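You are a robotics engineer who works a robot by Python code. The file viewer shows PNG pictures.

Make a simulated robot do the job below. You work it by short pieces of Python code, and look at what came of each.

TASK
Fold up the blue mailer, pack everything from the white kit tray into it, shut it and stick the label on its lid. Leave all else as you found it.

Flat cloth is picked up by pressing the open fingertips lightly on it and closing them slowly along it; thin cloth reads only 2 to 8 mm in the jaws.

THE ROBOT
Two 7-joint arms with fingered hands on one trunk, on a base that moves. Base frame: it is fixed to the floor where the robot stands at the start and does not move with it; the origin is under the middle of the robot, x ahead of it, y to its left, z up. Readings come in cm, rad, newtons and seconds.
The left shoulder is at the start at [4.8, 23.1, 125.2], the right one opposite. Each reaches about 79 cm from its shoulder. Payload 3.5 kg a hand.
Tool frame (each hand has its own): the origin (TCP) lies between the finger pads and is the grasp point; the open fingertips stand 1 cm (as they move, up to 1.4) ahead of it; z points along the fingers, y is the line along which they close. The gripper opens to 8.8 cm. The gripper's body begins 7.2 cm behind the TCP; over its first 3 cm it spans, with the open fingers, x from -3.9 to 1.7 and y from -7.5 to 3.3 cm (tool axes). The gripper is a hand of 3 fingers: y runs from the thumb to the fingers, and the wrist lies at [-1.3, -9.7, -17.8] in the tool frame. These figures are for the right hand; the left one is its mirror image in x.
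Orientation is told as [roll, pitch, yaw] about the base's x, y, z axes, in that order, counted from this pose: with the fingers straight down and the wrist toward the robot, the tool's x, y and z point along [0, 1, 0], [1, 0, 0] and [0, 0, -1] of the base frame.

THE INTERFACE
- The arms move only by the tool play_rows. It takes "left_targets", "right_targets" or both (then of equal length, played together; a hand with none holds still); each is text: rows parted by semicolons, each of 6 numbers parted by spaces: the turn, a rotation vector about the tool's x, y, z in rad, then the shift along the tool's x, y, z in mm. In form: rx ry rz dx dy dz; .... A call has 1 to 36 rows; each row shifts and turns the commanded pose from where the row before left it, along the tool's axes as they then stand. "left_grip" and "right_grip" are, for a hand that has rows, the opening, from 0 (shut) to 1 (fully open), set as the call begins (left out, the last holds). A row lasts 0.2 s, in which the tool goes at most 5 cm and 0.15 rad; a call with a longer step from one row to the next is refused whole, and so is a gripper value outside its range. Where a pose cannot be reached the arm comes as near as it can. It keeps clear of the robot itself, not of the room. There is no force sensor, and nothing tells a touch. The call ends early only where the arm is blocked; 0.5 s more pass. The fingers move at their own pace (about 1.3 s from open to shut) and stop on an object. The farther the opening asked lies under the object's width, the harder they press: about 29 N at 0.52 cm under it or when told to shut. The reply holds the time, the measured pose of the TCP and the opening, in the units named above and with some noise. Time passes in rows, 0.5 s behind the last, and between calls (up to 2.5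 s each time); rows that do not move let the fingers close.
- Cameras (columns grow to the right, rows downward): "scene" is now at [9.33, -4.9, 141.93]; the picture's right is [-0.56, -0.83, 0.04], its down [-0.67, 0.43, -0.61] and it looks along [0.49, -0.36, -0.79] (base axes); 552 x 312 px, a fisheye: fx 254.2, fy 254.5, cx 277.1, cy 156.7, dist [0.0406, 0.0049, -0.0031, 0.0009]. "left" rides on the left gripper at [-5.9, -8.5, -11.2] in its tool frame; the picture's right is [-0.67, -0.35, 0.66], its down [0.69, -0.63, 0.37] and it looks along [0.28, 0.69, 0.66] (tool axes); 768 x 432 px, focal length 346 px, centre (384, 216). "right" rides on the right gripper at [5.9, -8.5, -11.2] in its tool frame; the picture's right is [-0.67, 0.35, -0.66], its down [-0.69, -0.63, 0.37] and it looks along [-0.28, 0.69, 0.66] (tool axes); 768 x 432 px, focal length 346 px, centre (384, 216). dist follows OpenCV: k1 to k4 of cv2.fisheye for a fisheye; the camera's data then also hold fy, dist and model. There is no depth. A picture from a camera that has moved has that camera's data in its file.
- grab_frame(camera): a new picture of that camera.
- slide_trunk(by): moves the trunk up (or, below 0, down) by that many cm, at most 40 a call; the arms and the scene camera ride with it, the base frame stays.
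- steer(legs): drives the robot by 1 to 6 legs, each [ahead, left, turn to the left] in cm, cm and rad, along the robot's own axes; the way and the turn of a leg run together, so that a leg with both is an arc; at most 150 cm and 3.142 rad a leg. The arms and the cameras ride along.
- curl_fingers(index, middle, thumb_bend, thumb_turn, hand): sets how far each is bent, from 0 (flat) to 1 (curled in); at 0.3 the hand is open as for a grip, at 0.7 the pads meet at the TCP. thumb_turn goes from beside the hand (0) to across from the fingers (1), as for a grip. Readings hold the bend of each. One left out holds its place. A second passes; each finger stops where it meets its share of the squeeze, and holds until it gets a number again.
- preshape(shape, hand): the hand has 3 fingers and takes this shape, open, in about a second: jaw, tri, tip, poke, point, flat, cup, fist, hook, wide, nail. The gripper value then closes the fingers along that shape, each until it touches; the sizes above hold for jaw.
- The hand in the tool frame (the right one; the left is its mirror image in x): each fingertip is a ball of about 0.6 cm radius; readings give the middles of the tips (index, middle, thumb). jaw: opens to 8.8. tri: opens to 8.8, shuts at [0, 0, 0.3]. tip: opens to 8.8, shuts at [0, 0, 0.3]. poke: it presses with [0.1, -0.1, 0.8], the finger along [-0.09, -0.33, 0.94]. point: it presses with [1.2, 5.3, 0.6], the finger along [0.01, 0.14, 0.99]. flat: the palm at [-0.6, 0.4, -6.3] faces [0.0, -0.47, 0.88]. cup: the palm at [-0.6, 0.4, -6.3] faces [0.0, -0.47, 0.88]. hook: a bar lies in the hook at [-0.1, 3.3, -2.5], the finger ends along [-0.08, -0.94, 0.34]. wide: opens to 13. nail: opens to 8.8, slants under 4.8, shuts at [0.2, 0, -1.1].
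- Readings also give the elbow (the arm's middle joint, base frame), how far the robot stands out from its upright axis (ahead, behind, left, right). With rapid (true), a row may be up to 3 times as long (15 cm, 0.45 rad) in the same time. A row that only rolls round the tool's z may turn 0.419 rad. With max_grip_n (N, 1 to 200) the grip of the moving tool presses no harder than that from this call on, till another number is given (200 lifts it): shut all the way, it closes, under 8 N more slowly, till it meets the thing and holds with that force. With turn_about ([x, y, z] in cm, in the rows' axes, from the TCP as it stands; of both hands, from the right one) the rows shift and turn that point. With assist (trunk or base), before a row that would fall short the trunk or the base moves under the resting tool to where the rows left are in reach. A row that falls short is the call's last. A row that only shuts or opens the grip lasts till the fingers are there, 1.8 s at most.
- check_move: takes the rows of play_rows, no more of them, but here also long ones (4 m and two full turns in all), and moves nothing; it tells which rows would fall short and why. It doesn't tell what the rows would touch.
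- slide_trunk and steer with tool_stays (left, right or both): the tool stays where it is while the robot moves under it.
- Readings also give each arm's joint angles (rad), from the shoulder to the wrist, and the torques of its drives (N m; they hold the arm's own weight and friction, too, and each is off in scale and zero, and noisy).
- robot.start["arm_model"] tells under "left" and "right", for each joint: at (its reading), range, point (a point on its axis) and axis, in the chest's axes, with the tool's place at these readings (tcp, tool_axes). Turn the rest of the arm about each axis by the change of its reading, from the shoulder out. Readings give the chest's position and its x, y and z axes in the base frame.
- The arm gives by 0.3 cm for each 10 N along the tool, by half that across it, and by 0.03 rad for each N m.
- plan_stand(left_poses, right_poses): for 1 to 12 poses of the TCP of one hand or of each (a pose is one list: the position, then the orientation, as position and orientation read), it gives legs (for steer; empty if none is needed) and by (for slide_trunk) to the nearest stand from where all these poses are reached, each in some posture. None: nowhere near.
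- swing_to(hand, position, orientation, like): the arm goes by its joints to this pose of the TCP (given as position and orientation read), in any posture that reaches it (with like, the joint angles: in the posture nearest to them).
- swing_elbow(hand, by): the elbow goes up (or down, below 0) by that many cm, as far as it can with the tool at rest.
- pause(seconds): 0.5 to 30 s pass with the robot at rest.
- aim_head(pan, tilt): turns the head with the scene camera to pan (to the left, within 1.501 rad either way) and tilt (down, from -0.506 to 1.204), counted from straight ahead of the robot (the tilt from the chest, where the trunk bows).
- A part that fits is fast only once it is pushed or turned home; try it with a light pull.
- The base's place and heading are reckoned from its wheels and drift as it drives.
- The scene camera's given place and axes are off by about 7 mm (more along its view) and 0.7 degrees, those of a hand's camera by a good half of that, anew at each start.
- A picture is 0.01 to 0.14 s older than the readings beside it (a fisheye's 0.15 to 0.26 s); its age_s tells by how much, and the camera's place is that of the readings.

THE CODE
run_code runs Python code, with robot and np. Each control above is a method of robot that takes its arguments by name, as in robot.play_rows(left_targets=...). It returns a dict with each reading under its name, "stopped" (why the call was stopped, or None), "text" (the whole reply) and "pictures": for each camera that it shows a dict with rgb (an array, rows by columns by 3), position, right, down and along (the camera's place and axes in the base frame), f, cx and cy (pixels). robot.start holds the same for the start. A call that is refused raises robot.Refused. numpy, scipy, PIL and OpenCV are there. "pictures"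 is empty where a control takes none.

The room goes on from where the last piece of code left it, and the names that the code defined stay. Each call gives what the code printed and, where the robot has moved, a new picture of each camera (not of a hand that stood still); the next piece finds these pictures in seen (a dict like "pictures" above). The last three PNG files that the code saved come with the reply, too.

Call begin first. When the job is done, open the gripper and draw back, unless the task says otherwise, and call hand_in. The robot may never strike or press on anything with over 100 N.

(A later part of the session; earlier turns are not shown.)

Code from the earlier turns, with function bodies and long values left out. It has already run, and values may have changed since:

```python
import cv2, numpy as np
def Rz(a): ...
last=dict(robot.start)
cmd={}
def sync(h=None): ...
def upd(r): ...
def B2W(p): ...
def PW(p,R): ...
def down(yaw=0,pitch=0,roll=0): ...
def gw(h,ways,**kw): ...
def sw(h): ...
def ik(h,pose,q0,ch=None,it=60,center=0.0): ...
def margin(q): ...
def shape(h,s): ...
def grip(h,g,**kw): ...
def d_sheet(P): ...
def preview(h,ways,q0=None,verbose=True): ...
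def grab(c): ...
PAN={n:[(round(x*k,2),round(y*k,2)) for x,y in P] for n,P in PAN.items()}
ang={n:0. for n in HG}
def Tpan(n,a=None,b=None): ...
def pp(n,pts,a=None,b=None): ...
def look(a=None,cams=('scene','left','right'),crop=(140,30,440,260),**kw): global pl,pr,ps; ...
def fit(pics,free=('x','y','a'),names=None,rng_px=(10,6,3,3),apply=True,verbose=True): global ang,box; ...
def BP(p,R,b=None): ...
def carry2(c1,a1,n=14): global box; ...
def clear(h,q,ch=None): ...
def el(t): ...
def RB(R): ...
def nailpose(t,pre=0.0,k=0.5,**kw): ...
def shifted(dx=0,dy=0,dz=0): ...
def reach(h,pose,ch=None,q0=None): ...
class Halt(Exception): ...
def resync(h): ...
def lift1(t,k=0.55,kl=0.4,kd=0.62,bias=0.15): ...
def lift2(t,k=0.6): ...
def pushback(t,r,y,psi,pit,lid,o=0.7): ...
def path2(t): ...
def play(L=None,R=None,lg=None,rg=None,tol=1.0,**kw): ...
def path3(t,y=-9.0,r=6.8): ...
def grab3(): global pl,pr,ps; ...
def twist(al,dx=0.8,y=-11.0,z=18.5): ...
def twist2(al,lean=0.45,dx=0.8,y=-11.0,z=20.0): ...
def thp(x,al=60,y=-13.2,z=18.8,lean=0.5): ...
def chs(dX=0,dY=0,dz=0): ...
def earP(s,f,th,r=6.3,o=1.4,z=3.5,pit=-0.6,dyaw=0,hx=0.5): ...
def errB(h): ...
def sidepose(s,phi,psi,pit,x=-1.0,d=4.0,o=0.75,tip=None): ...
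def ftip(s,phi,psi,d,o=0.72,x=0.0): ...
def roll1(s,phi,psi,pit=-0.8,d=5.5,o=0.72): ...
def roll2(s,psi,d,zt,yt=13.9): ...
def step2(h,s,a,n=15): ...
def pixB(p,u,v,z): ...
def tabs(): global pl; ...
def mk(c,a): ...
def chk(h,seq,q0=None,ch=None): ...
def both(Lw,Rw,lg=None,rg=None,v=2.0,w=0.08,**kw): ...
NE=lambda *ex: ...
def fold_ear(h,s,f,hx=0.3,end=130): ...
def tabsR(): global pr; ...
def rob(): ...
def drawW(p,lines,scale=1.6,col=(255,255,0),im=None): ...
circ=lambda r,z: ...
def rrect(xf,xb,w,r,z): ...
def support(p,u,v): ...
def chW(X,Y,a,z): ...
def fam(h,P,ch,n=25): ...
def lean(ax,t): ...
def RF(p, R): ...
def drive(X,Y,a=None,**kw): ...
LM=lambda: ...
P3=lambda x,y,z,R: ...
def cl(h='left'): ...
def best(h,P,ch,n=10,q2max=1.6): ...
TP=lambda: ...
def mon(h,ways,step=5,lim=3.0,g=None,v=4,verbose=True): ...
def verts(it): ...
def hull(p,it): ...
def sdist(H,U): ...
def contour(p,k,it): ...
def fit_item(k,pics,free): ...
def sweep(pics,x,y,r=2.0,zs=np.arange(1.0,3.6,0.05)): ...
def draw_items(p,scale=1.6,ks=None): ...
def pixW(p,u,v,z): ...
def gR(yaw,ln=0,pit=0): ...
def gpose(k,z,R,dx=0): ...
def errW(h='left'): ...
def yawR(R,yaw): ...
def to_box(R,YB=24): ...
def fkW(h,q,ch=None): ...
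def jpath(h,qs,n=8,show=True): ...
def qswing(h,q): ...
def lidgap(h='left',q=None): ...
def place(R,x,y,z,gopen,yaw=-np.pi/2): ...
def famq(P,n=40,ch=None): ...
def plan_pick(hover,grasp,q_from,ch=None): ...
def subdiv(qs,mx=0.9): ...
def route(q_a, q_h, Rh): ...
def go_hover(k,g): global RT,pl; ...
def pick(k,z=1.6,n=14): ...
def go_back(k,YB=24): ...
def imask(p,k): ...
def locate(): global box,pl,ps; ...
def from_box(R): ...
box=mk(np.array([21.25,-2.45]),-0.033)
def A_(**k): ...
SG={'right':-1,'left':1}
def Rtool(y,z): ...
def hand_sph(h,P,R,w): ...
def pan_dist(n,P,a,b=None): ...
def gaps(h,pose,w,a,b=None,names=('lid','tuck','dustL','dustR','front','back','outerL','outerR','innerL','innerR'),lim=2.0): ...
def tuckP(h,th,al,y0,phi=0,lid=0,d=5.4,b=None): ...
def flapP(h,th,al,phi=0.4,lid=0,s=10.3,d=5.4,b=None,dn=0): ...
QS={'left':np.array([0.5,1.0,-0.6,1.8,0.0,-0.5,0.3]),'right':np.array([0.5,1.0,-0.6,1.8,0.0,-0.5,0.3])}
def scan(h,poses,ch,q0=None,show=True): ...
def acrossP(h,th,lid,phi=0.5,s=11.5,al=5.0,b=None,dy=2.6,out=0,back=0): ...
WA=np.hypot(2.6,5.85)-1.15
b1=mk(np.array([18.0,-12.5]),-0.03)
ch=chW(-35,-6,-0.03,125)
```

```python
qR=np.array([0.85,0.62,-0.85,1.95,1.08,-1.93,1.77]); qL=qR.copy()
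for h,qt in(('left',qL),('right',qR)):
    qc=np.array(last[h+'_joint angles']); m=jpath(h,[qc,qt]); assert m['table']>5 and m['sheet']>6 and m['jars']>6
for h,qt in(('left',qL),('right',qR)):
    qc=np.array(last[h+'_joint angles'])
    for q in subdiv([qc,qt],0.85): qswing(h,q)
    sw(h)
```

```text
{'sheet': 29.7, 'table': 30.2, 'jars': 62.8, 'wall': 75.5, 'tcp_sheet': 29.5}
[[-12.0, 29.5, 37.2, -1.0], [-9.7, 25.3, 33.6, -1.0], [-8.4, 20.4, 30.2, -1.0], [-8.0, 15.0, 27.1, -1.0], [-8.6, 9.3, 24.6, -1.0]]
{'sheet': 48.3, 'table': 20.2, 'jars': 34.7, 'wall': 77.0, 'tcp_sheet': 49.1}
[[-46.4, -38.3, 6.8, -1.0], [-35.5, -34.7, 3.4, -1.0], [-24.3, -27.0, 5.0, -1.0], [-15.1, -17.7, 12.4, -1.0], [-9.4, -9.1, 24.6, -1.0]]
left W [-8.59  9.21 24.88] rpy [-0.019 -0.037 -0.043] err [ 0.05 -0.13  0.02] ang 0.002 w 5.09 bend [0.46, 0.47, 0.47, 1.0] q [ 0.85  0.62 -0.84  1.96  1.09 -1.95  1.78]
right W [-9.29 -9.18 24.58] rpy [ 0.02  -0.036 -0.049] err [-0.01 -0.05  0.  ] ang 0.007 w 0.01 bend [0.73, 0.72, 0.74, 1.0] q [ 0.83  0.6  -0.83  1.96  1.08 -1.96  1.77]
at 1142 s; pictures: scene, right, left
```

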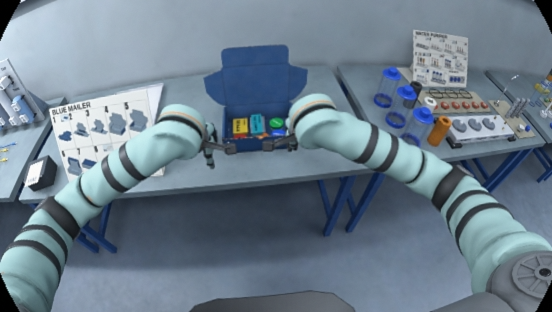

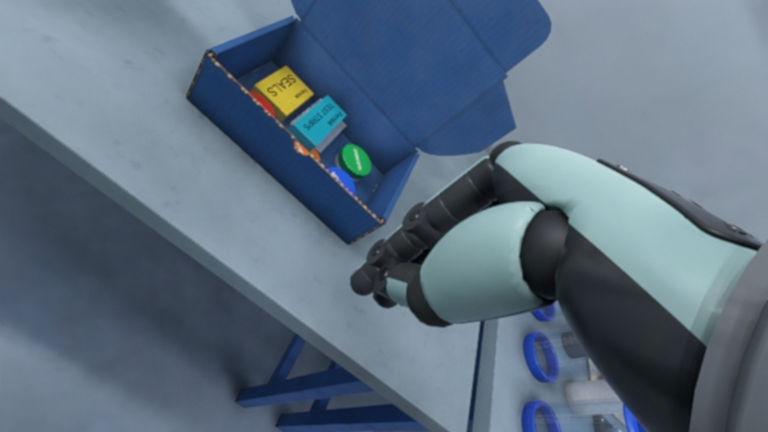

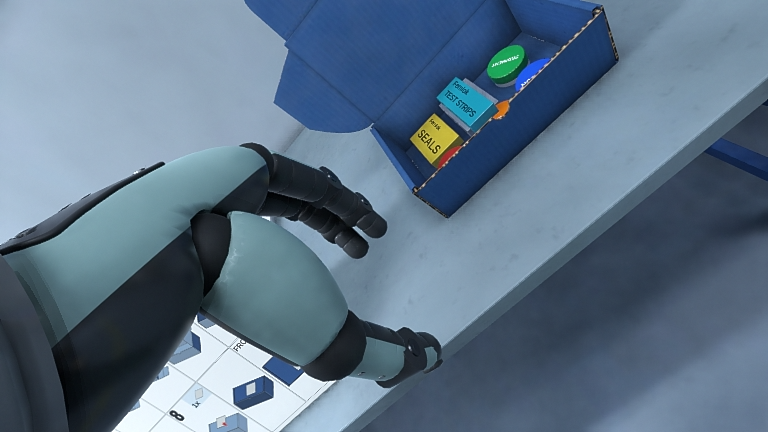

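```python
drive(-38,-6,-0.03)
upd(robot.slide_trunk(by=-4)); sync(); print(last['chest position'],rob())
shape('right','jaw'); shape('left','jaw')
both(BP([-13,9.3,19],down(0)),BP([-13,-9.3,19],down(0)),lg=0.35,rg=0.35,v=3)
ps,pl,pr=grab('scene'),grab('left'),grab('right')
fit([pl,pr,ps],free=('x','y','a','front','back','lid','tuck','dustL','dustR'))
look(crop=(160,10,400,200))
```

```text
drive None [-37.946  -6.346  -0.028] dt 2.5
[15.61, -56.03, 125.7] [-37.965  -6.341  -0.026]
fit [20.88 -3.78] -0.0425 {'front': np.float64(86.1), 'back': np.float64(86.2), 'lid': np.float64(-0.4), 'tuck': np.float64(5.0), 'dustL': np.float64(0.4), 'dustR': np.float64(-0.8)} n 594 med 0.36
at 1149 s; pictures: scene, right, left, a.png, b.png, c.png
```

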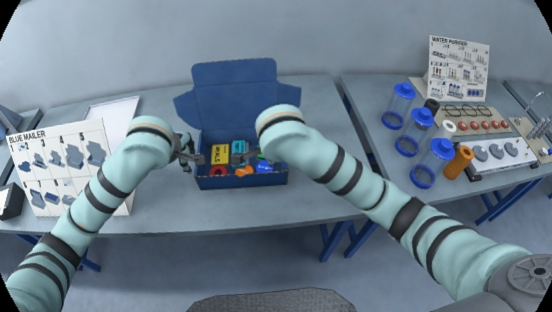

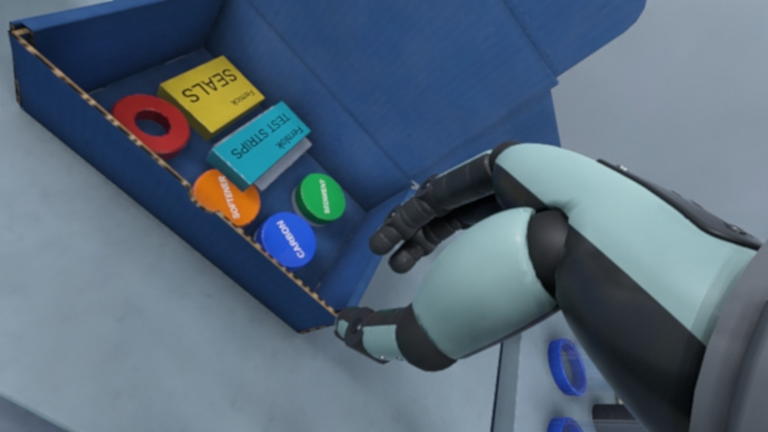

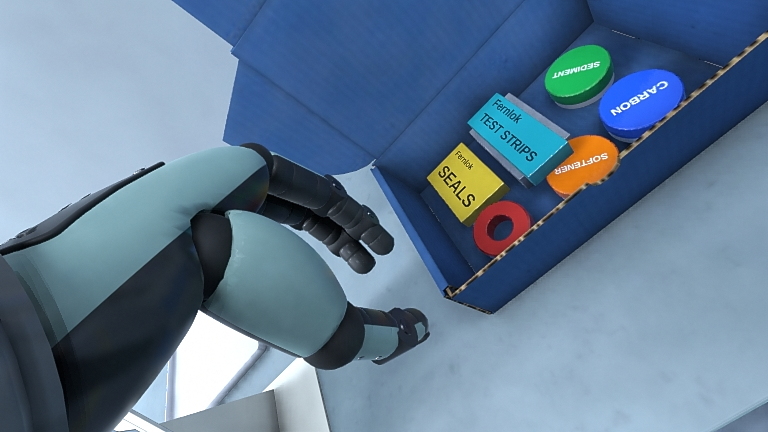

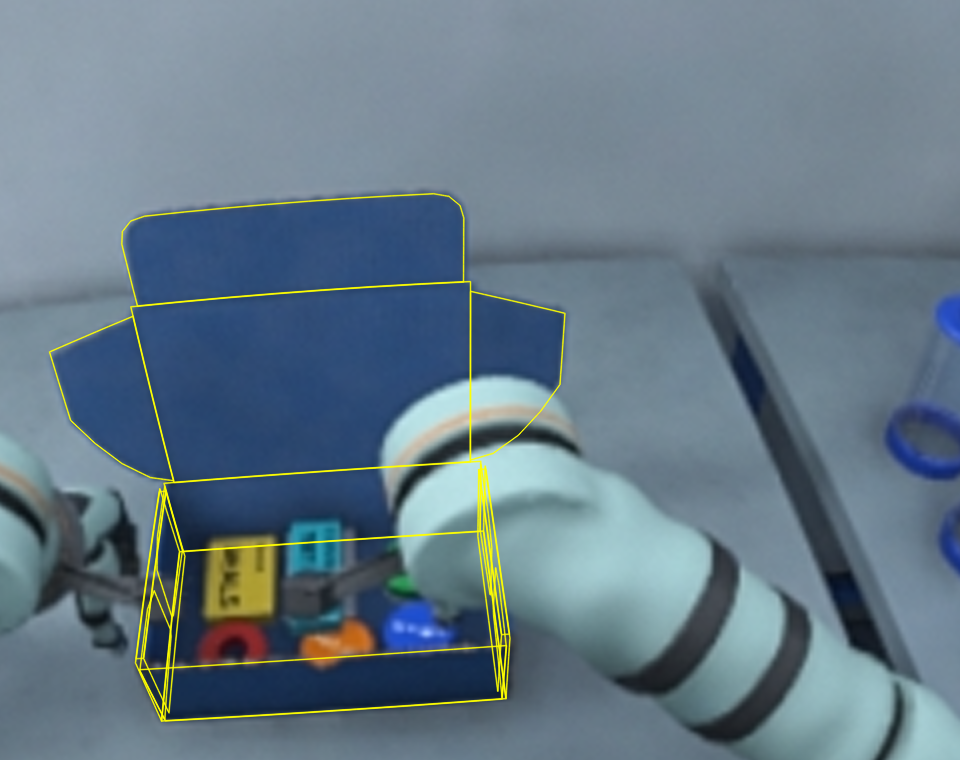

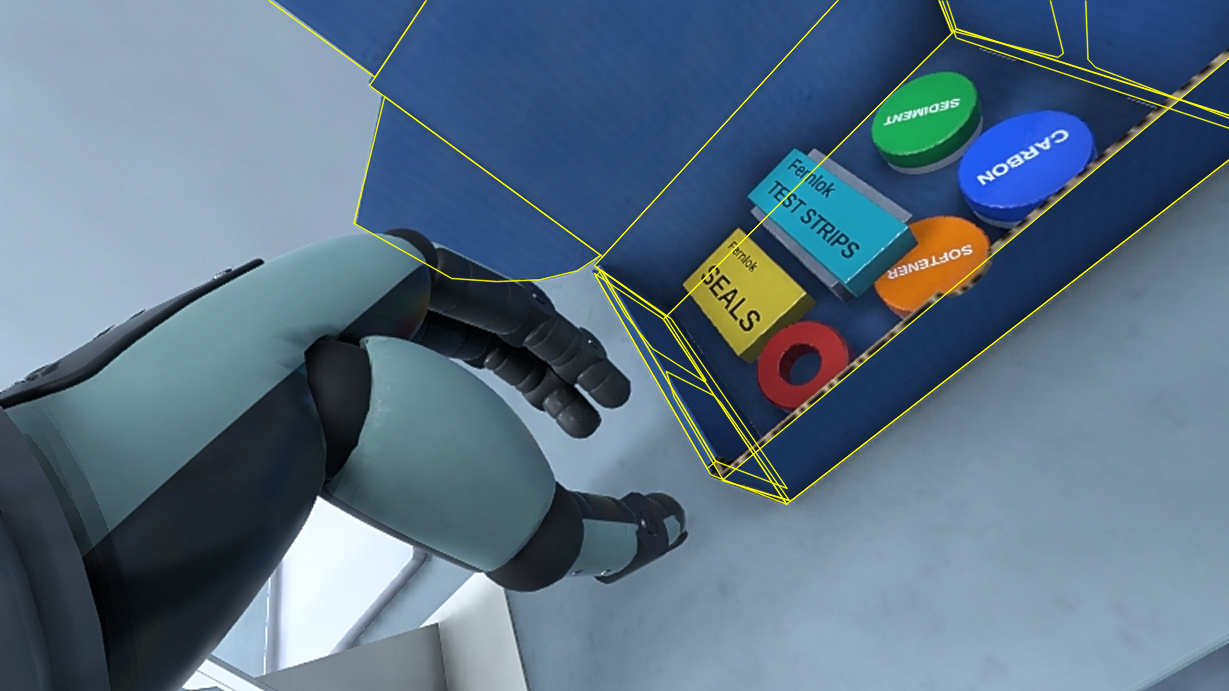

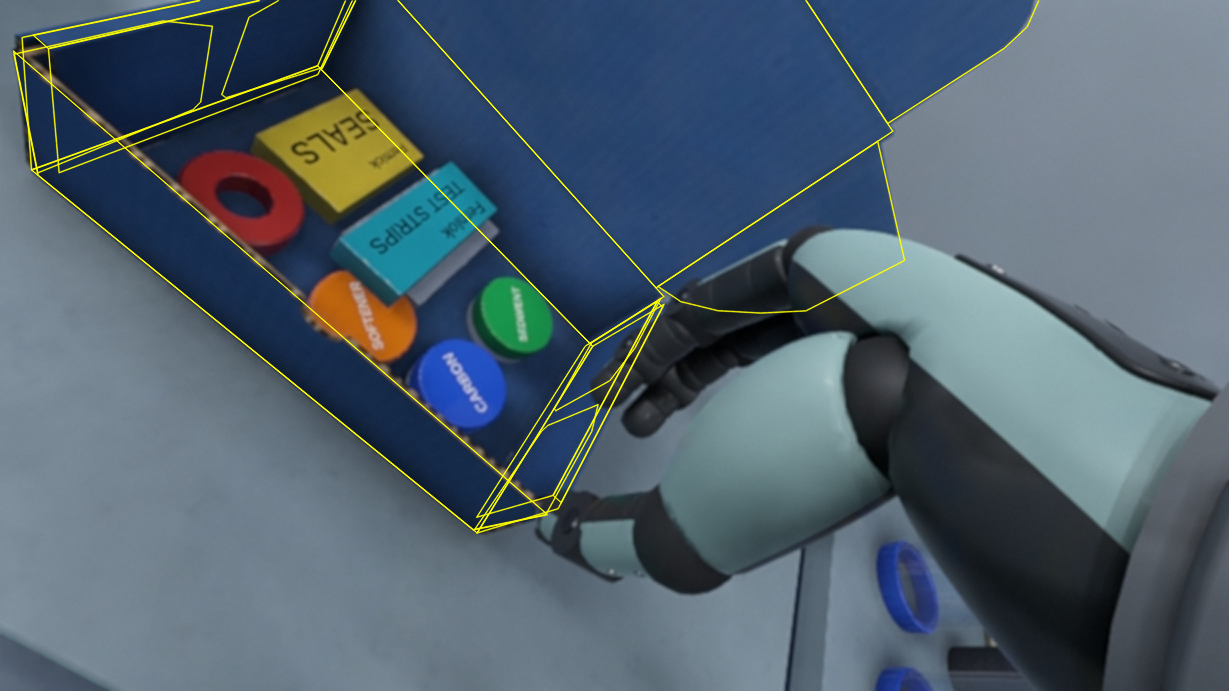

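```python
_ds=d_sheet if '_ds' not in globals() else _ds
SHOFF=np.array([0,-1.2,0])
def d_sheet(P): return _ds(np.atleast_2d(P)-SHOFF)
xw=-8.82
both([BP([xw,9.3,13],down(0)),BP([xw,9.3,8.8],down(0))],[BP([xw,-9.3,13],down(0)),BP([xw,-9.3,8.8],down(0))],v=2.5)
both(BP([xw,9.3,5.4],down(0)),BP([xw,-9.3,5.4],down(0)),v=1.2)
print(errB('left').round(2),errB('right').round(2))
play(L=[cmd['left']],R=[cmd['right']],lg=0,rg=0,max_grip_n=10)
print(last['left_gripper_width'],last['right_gripper_width'])
carry2(box['c']+Rz(box['a'])[:2,:2]@np.array([0,-9.0]),box['a'],n=14)
print(errB('left').round(2),errB('right').round(2),box)
play(L=[cmd['left']],R=[cmd['right']],lg=0.35,rg=0.35)
both([BP([xw,9.3,10],down(0)),BP([-13,9.3,19],down(0))],[BP([xw,-9.3,10],down(0)),BP([-13,-9.3,19],down(0))],v=2.5)
ps,pl,pr=grab('scene'),grab('left'),grab('right')
fit([pl,pr,ps],free=('x','y','a','front','back','lid','tuck','dustL','dustR'))
look(crop=(160,10,400,200),cams=('scene',))
```

```text
[ 0.1   0.22 -0.18] [ 0.05 -0.04 -0.07]
0.0 0.0
[ 0.14 -0.04 -0.25] [ 0.12 -0.2  -0.15] {'c': array([ 20.502, -12.775]), 'a': np.float64(-0.04246243983745414)}
fit [ 20.38 -13.08] -0.0509 {'front': np.float64(86.4), 'back': np.float64(83.2), 'lid': np.float64(2.9), 'tuck': np.float64(7.1), 'dustL': np.float64(23.9), 'dustR': np.float64(1.0)} n 522 med 0.55
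at 1164 s; pictures: scene, right, left, a.png
```

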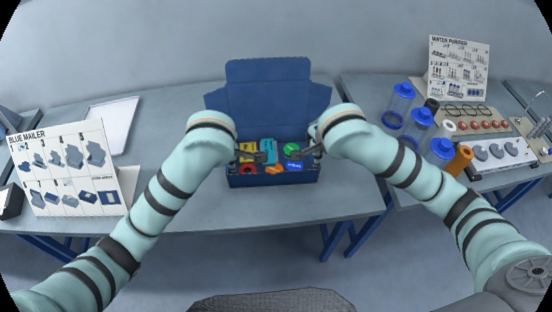

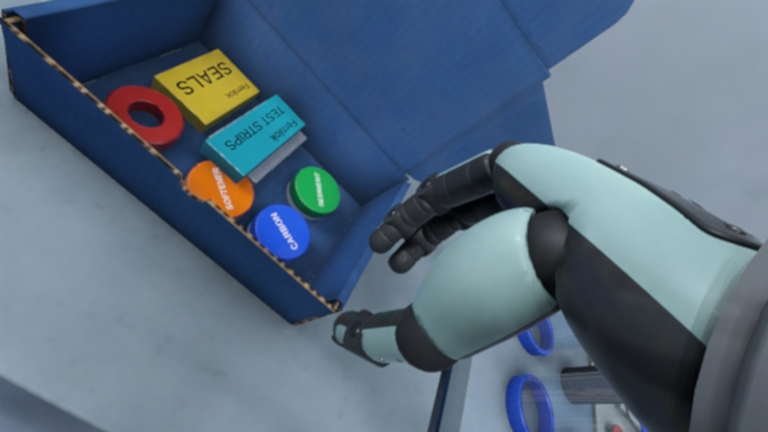

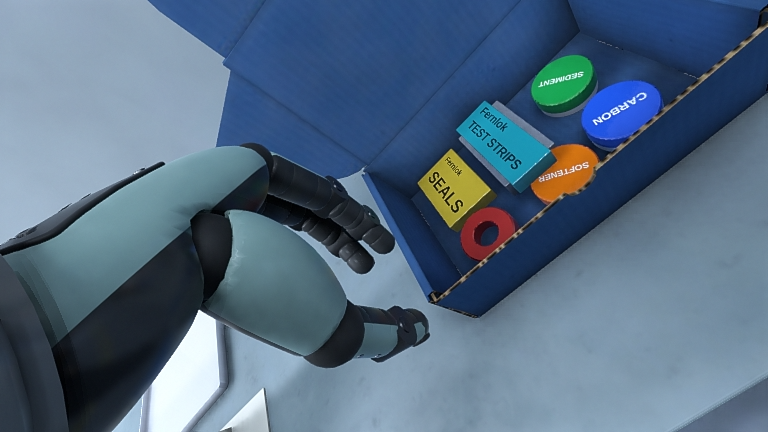

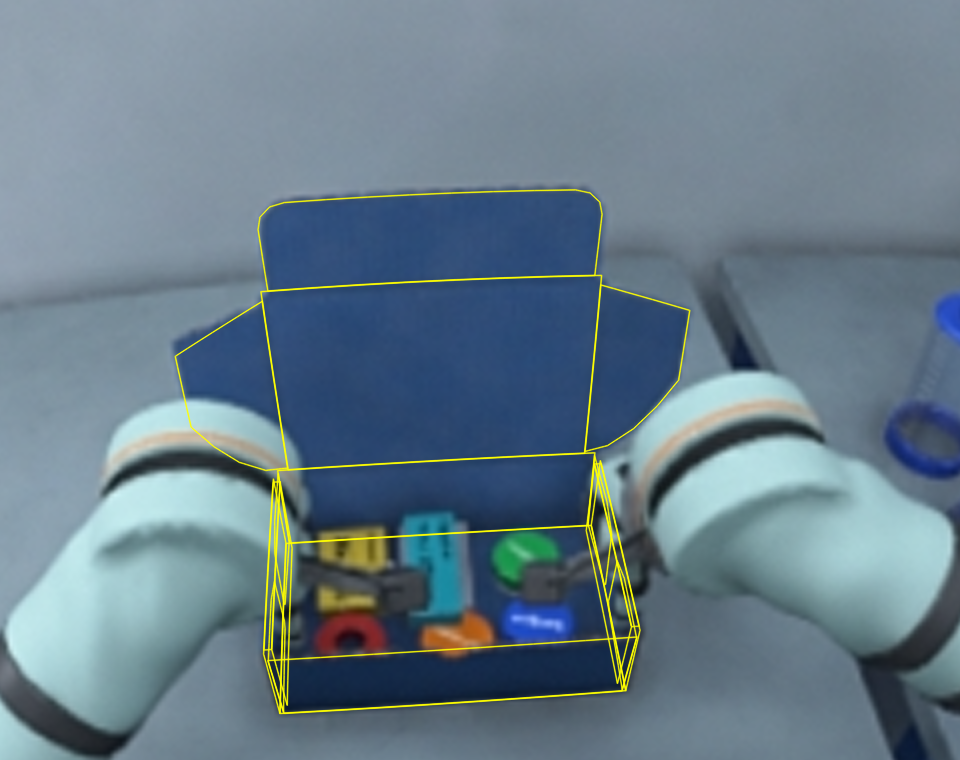

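```python
ang.update(back=86.0,lid=0,tuck=4,dustL=0,dustR=-1)
drive(-30.5,-10.6,-0.05)
both(BP([-14,14,24],down(0,-0.45)),BP([-14,-14,24],down(0,-0.45)),v=3,w=0.12)
ps,pl,pr=grab('scene'),grab('left'),grab('right')
fit([pl,pr,ps],free=('x','y','a','front','back','lid','tuck','dustL','dustR'),rng_px=(6,4,3,3))
look(crop=(160,10,400,200)); cl('left'); cl('right')
```

```text
drive None [-30.458 -10.631  -0.056] dt 2.0
Traceback (most recent call last):
  File "code205", line 3, in <module>
    both(BP([-14,14,24],down(0,-0.45)),BP([-14,-14,24],down(0,-0.45)),v=3,w=0.12)
    ~~~~^^^^^^^^^^^^^^^^^^^^^^^^^^^^^^^^^^^^^^^^^^^^^^^^^^^^^^^^^^^^^^^^^^^^^^^^^
  File "code118", line 4, in both
    return play(L=densify(cmd['left'],[PW(*a) for a in Lw],v,w),R=densify(cmd['right'],[PW(*a) for a in Rw],v,w),lg=lg,rg=rg,**kw)
  File "code76", line 23, in play
    raise Halt(str(r['stopped'])+str(odd))
Halt: None['right hand out of reach, approached as far as the arm can: row 4 (row 4: joint 4 at its end (1 is at the shoulder); short by 2.2 cm and 0.087 rad)']
at 1168 s; pictures: scene, right, left
```

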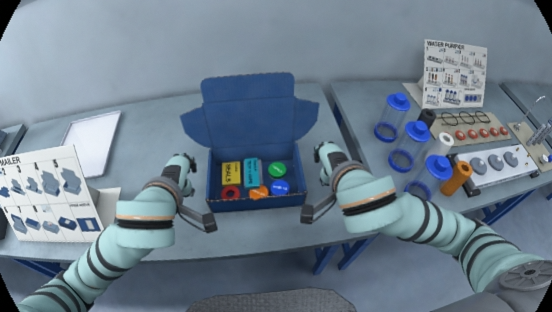

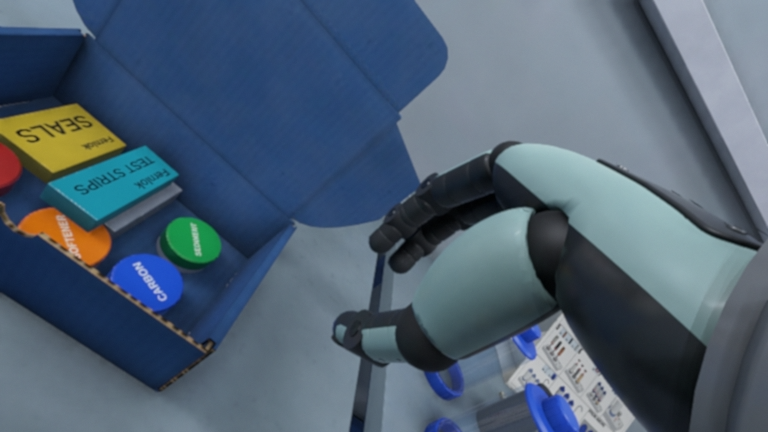

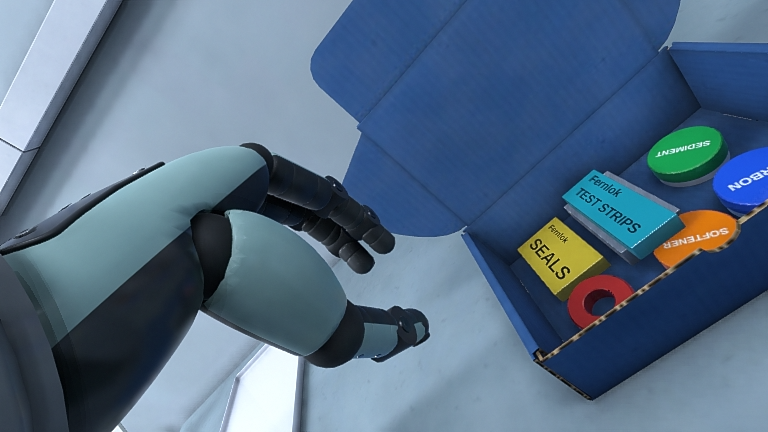

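```python
resync('left'); resync('right')
both(BP([-9,15,23],down(0,-0.4)),BP([-9,-15,23],down(0,-0.4)),v=3,w=0.12)
ps,pl,pr=grab('scene'),grab('left'),grab('right')
fit([pl,pr,ps],free=('x','y','a','front','back','lid','tuck','dustL','dustR'),rng_px=(6,4,3,3))
look(crop=(160,30,360,230)); cl('left'); cl('right')
```

```text
fit [ 20.42 -13.13] -0.0574 {'front': np.float64(84.4), 'back': np.float64(87.8), 'lid': np.float64(-1.4), 'tuck': np.float64(2.1), 'dustL': np.float64(2.2), 'dustR': np.float64(-7.9)} n 542 med 0.48
  clr {'sheet': 21.0, 'table': 20.6, 'jars': 52.0, 'wall': 58.0} elbow [-13.  29.  24.] q [ 0.42  0.67 -0.67  2.42  0.55 -1.92  1.61]
  clr {'sheet': 53.9, 'table': 23.8, 'jars': 12.5, 'wall': 59.4} elbow [-15. -53.  26.] q [ 0.5   0.75 -0.77  2.42  0.58 -1.94  1.75]
at 1172 s; pictures: scene, right, left, a.png, b.png, c.png
```

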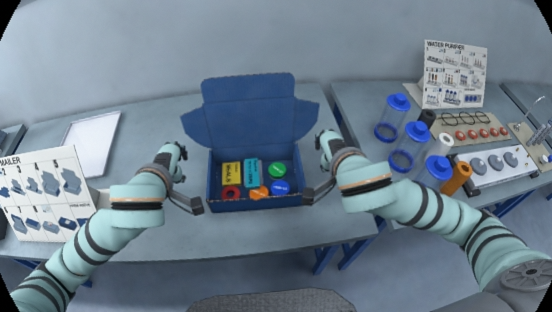

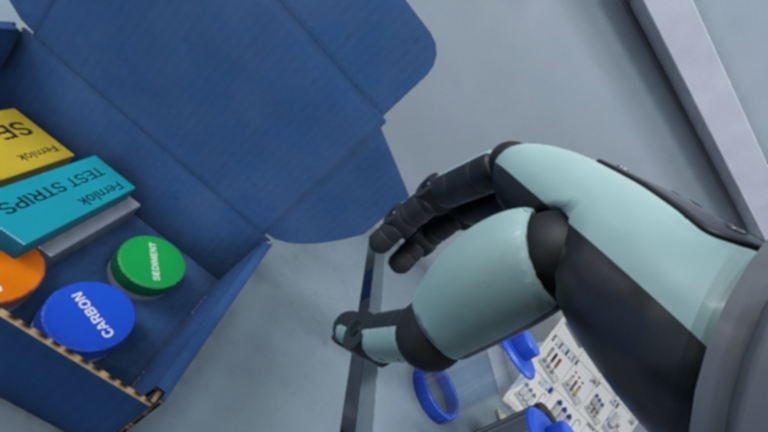

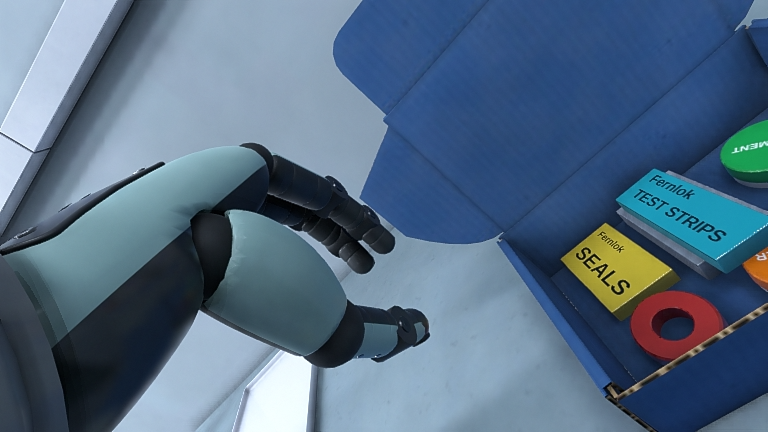

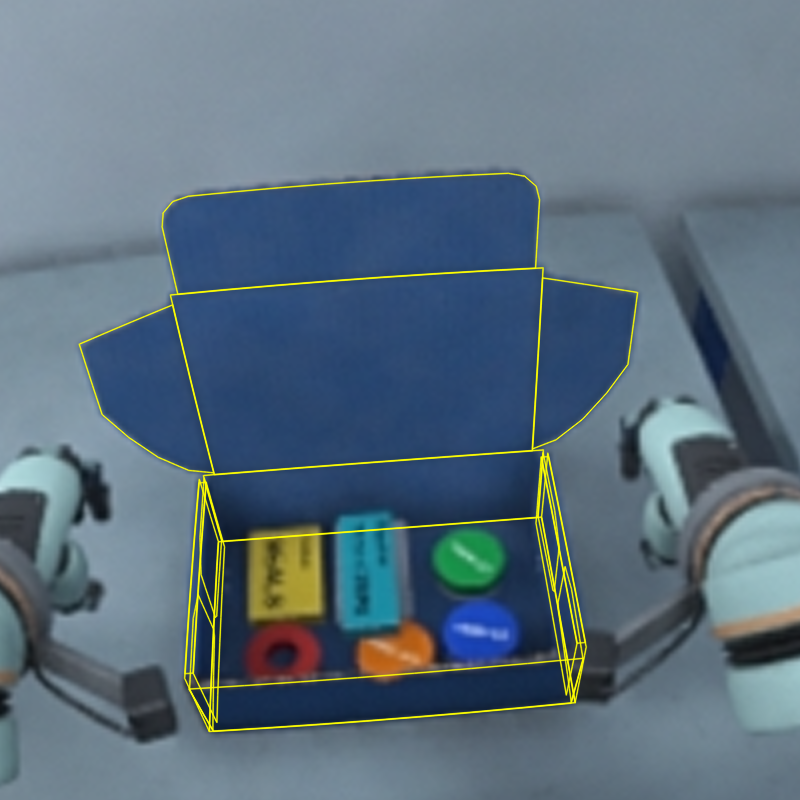

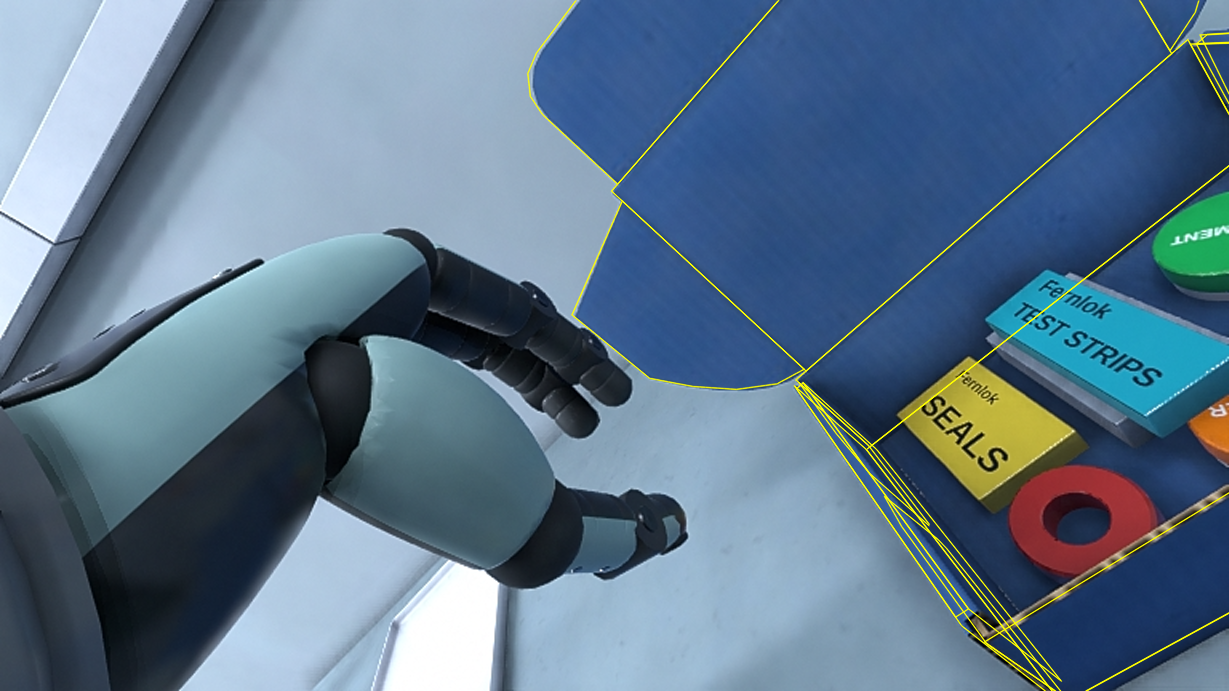

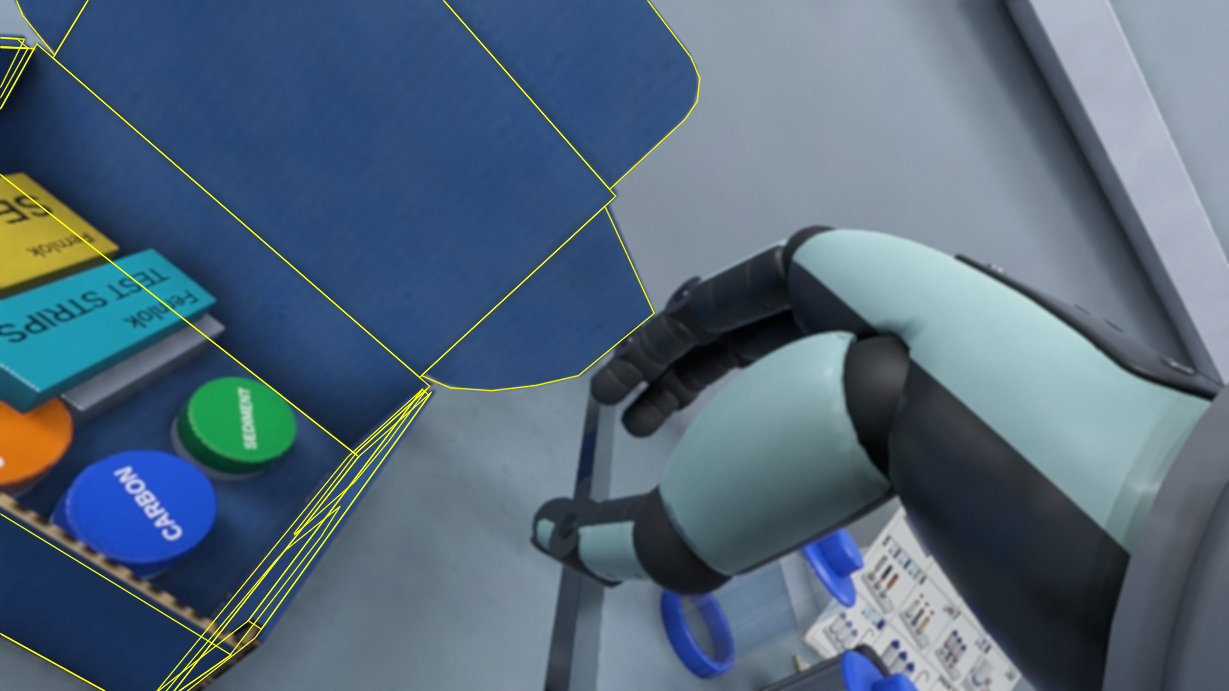

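```python
ang.update(front=86.5,back=87.0,lid=-0.6,tuck=2.0)
def tP(th,al,d=5.4,lid=None): return tuckP('right',th,al,-4.5,0,lid=ang['lid'] if lid is None else lid,d=d)
W=[BP([-3,-11,32],down(0,-0.1)),BP([4,-6,35],down(0)),tP(2,2,10.0)]
preview('right',W+[tP(2,2)]+[tP(t,min(t,85)) for t in range(10,111,10)])
mon('right',W,step=12,g=0.4)
gw('right',[tP(2,2,5.4)],v=1.2); print(errB('right').round(2))
look(cams=('left','right'))
```

```text
right preview {'sheet': 40.9, 'table': 10.5, 'jars': 9.7, 'wall': 36.8} gap 8.4 ikerr 0.02 margin 0.16 q [ 0.7   0.37 -1.18  1.43 -0.95 -1.55  2.42]
  min sheet 44.7  clr {'sheet': 44.7, 'table': 33.3, 'jars': 22.8, 'wall': 36.8} elbow [  2. -36.  39.] q [ 1.29  0.28 -0.52  1.25  1.17 -2.06  1.42]
[ 0.08  0.06 -0.3 ]
at 1177 s; pictures: scene, right, b.png, c.png
```

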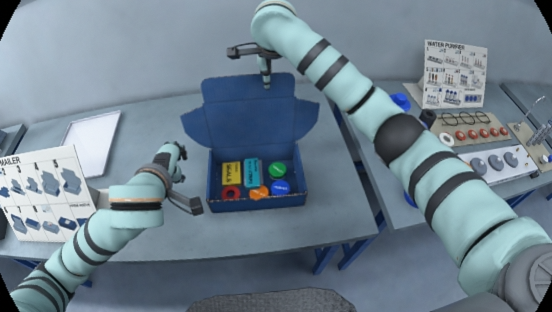

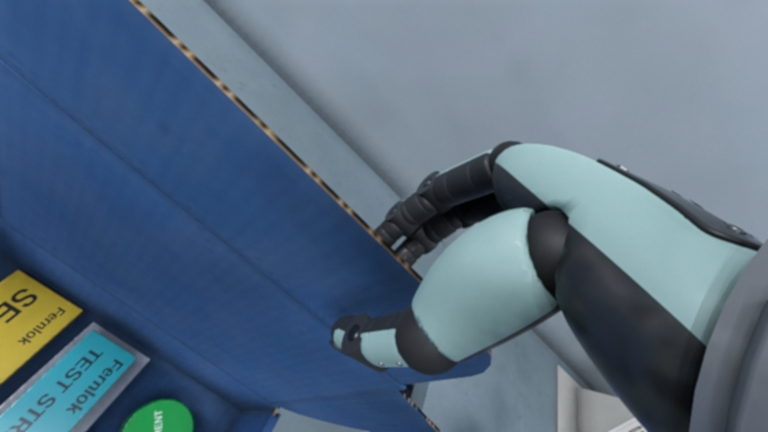

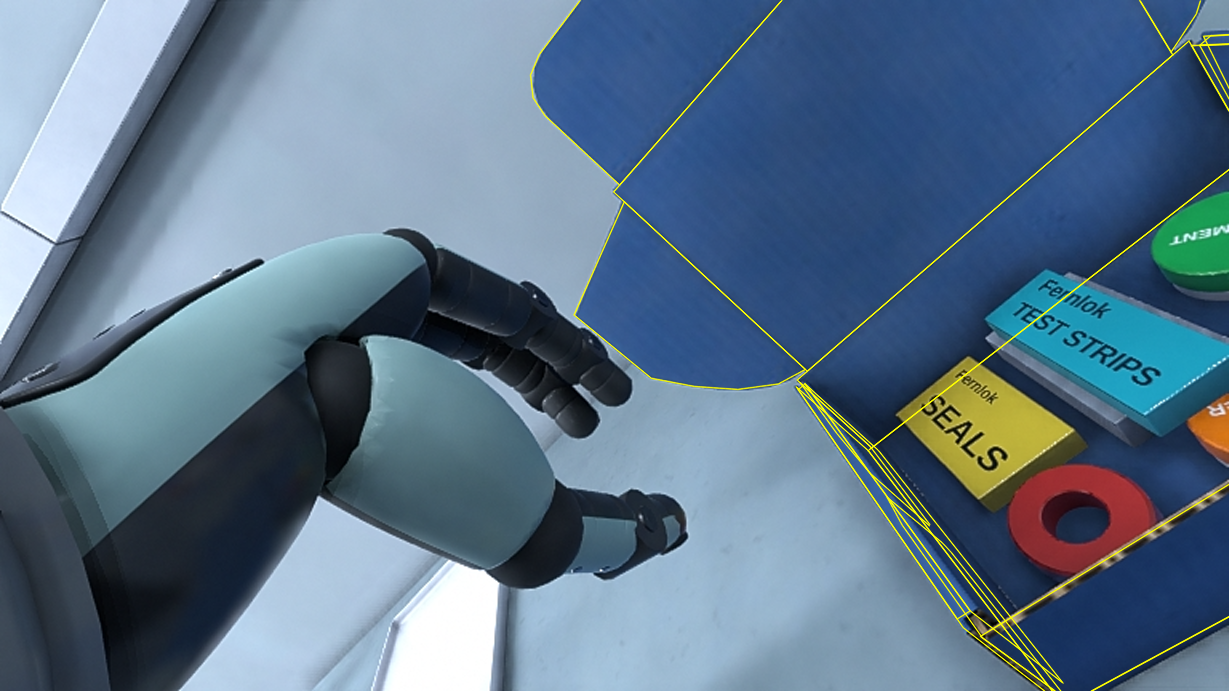

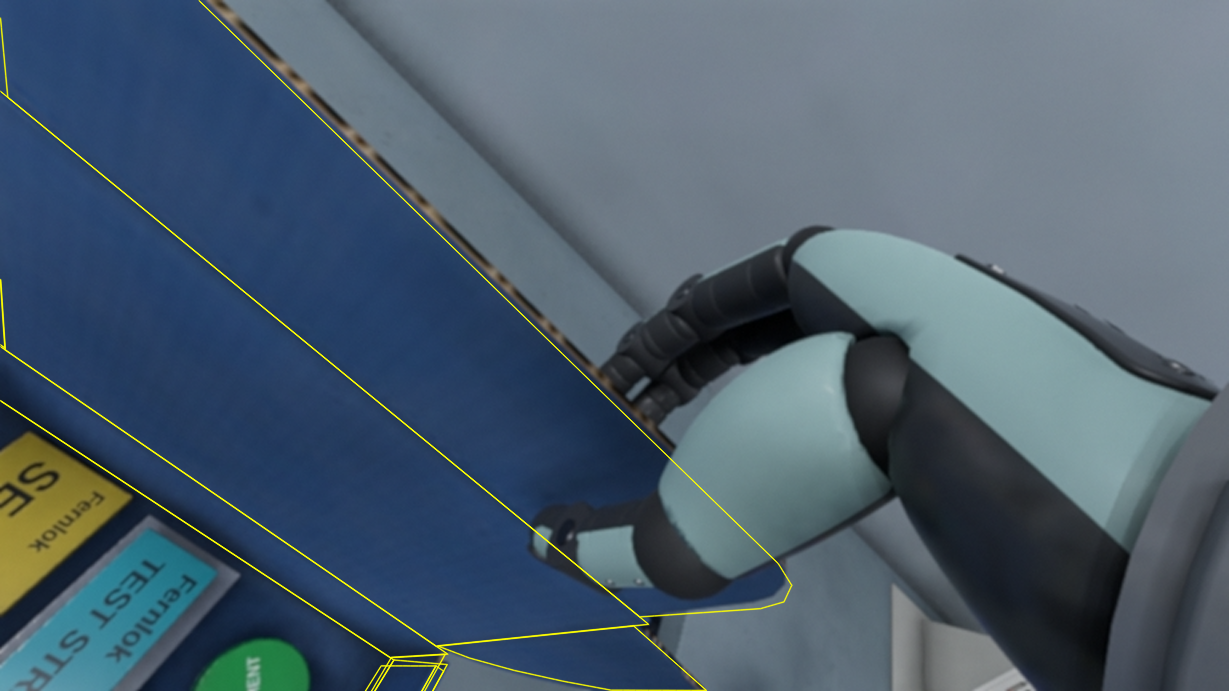

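```python
grip('right',0,max_grip_n=14); print(last['right_gripper_width'],errB('right').round(2))
for seg in ((7,12,17,22,27,32),(37,42,47,52,57,62)):
    gw('right',[tP(t,t) for t in seg],v=1.5,w=0.1); ang['tuck']=seg[-1]; print(seg[-1],errB('right').round(2),last['right_gripper_width'])
look(crop=(160,30,360,230)); cl('right')
```

```text
0.02 [ 0.08  0.1  -0.23]
32 [0.06 0.14 0.13] 0.02
62 [ 0.11 -0.03  0.28] 0.02
  clr {'sheet': 41.3, 'table': 21.7, 'jars': 10.8, 'wall': 48.7} elbow [ -6. -44.  27.] q [ 0.8   0.47 -1.04  1.8  -0.3  -1.52  1.92]
at 1183 s; pictures: scene, right, a.png, b.png, c.png
```

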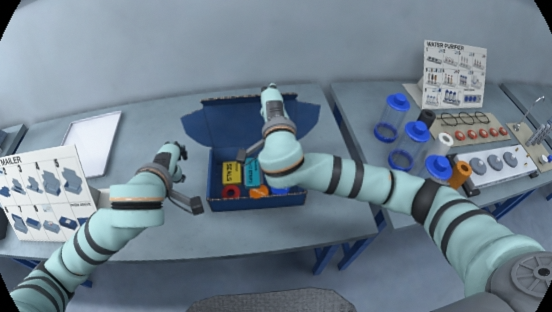

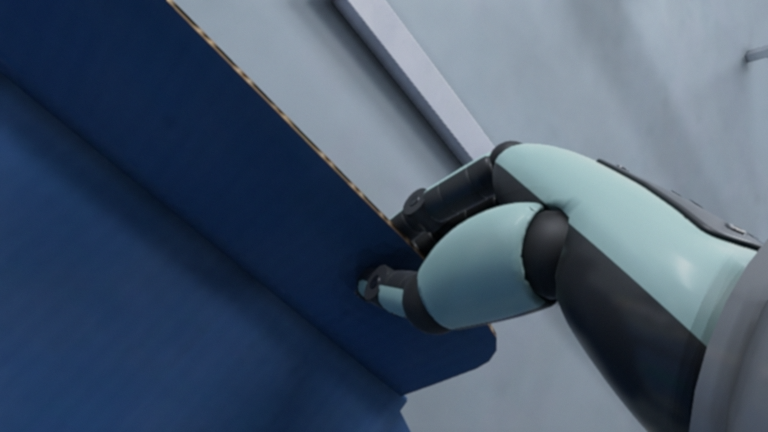

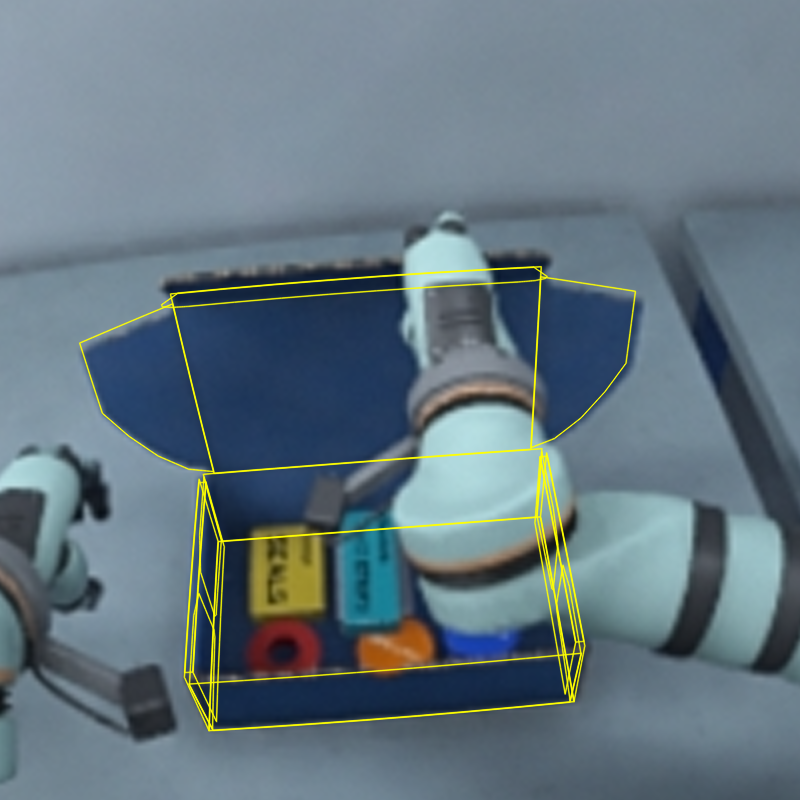

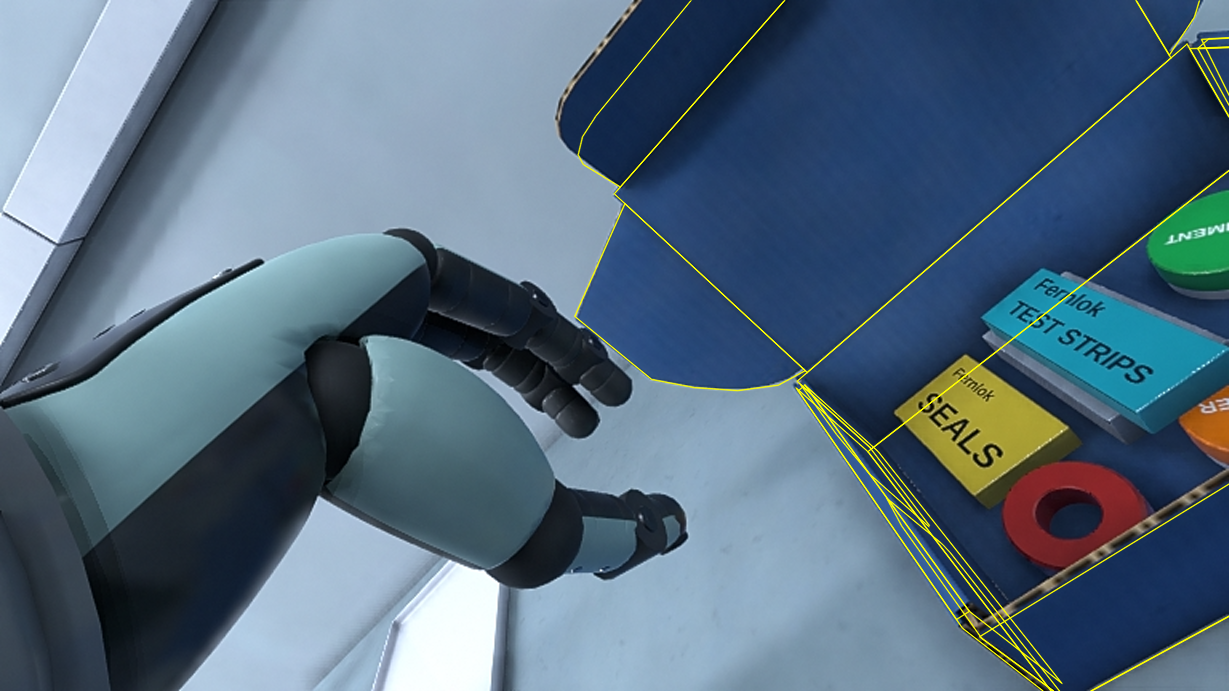

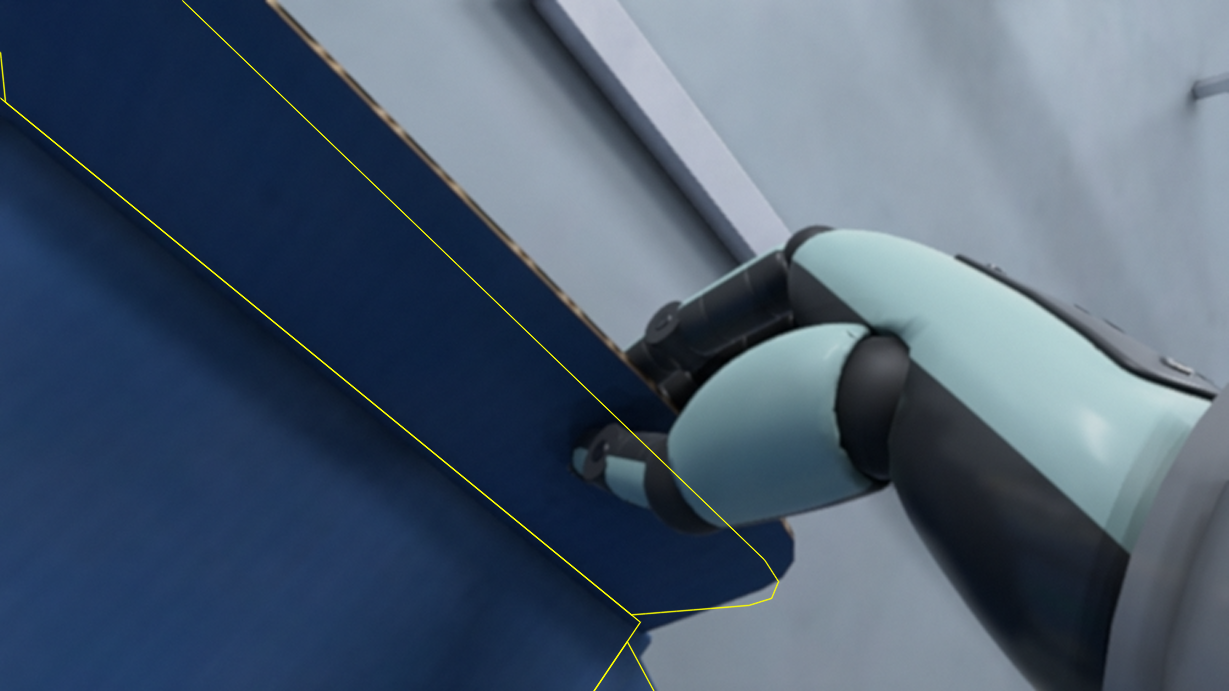

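```python
for seg in ((67,72,77,82,87),(92,97,102)):
    gw('right',[tP(t,min(t,86),5.2) for t in seg],v=1.5,w=0.1); ang['tuck']=seg[-1]-13; print(seg[-1],errB('right').round(2),last['right_gripper_width'])
look(crop=(160,30,360,230)); cl('right')
```

```text
87 [ 0.27 -0.04 -0.02] 0.02
102 [0.18 0.07 0.1 ] 0.02
  clr {'sheet': 40.7, 'table': 11.2, 'jars': 12.4, 'wall': 50.7} elbow [ -8. -42.  25.] q [ 0.75  0.38 -1.22  1.44 -0.9  -1.61  2.44]
at 1185 s; pictures: scene, right, a.png, b.png, c.png
```

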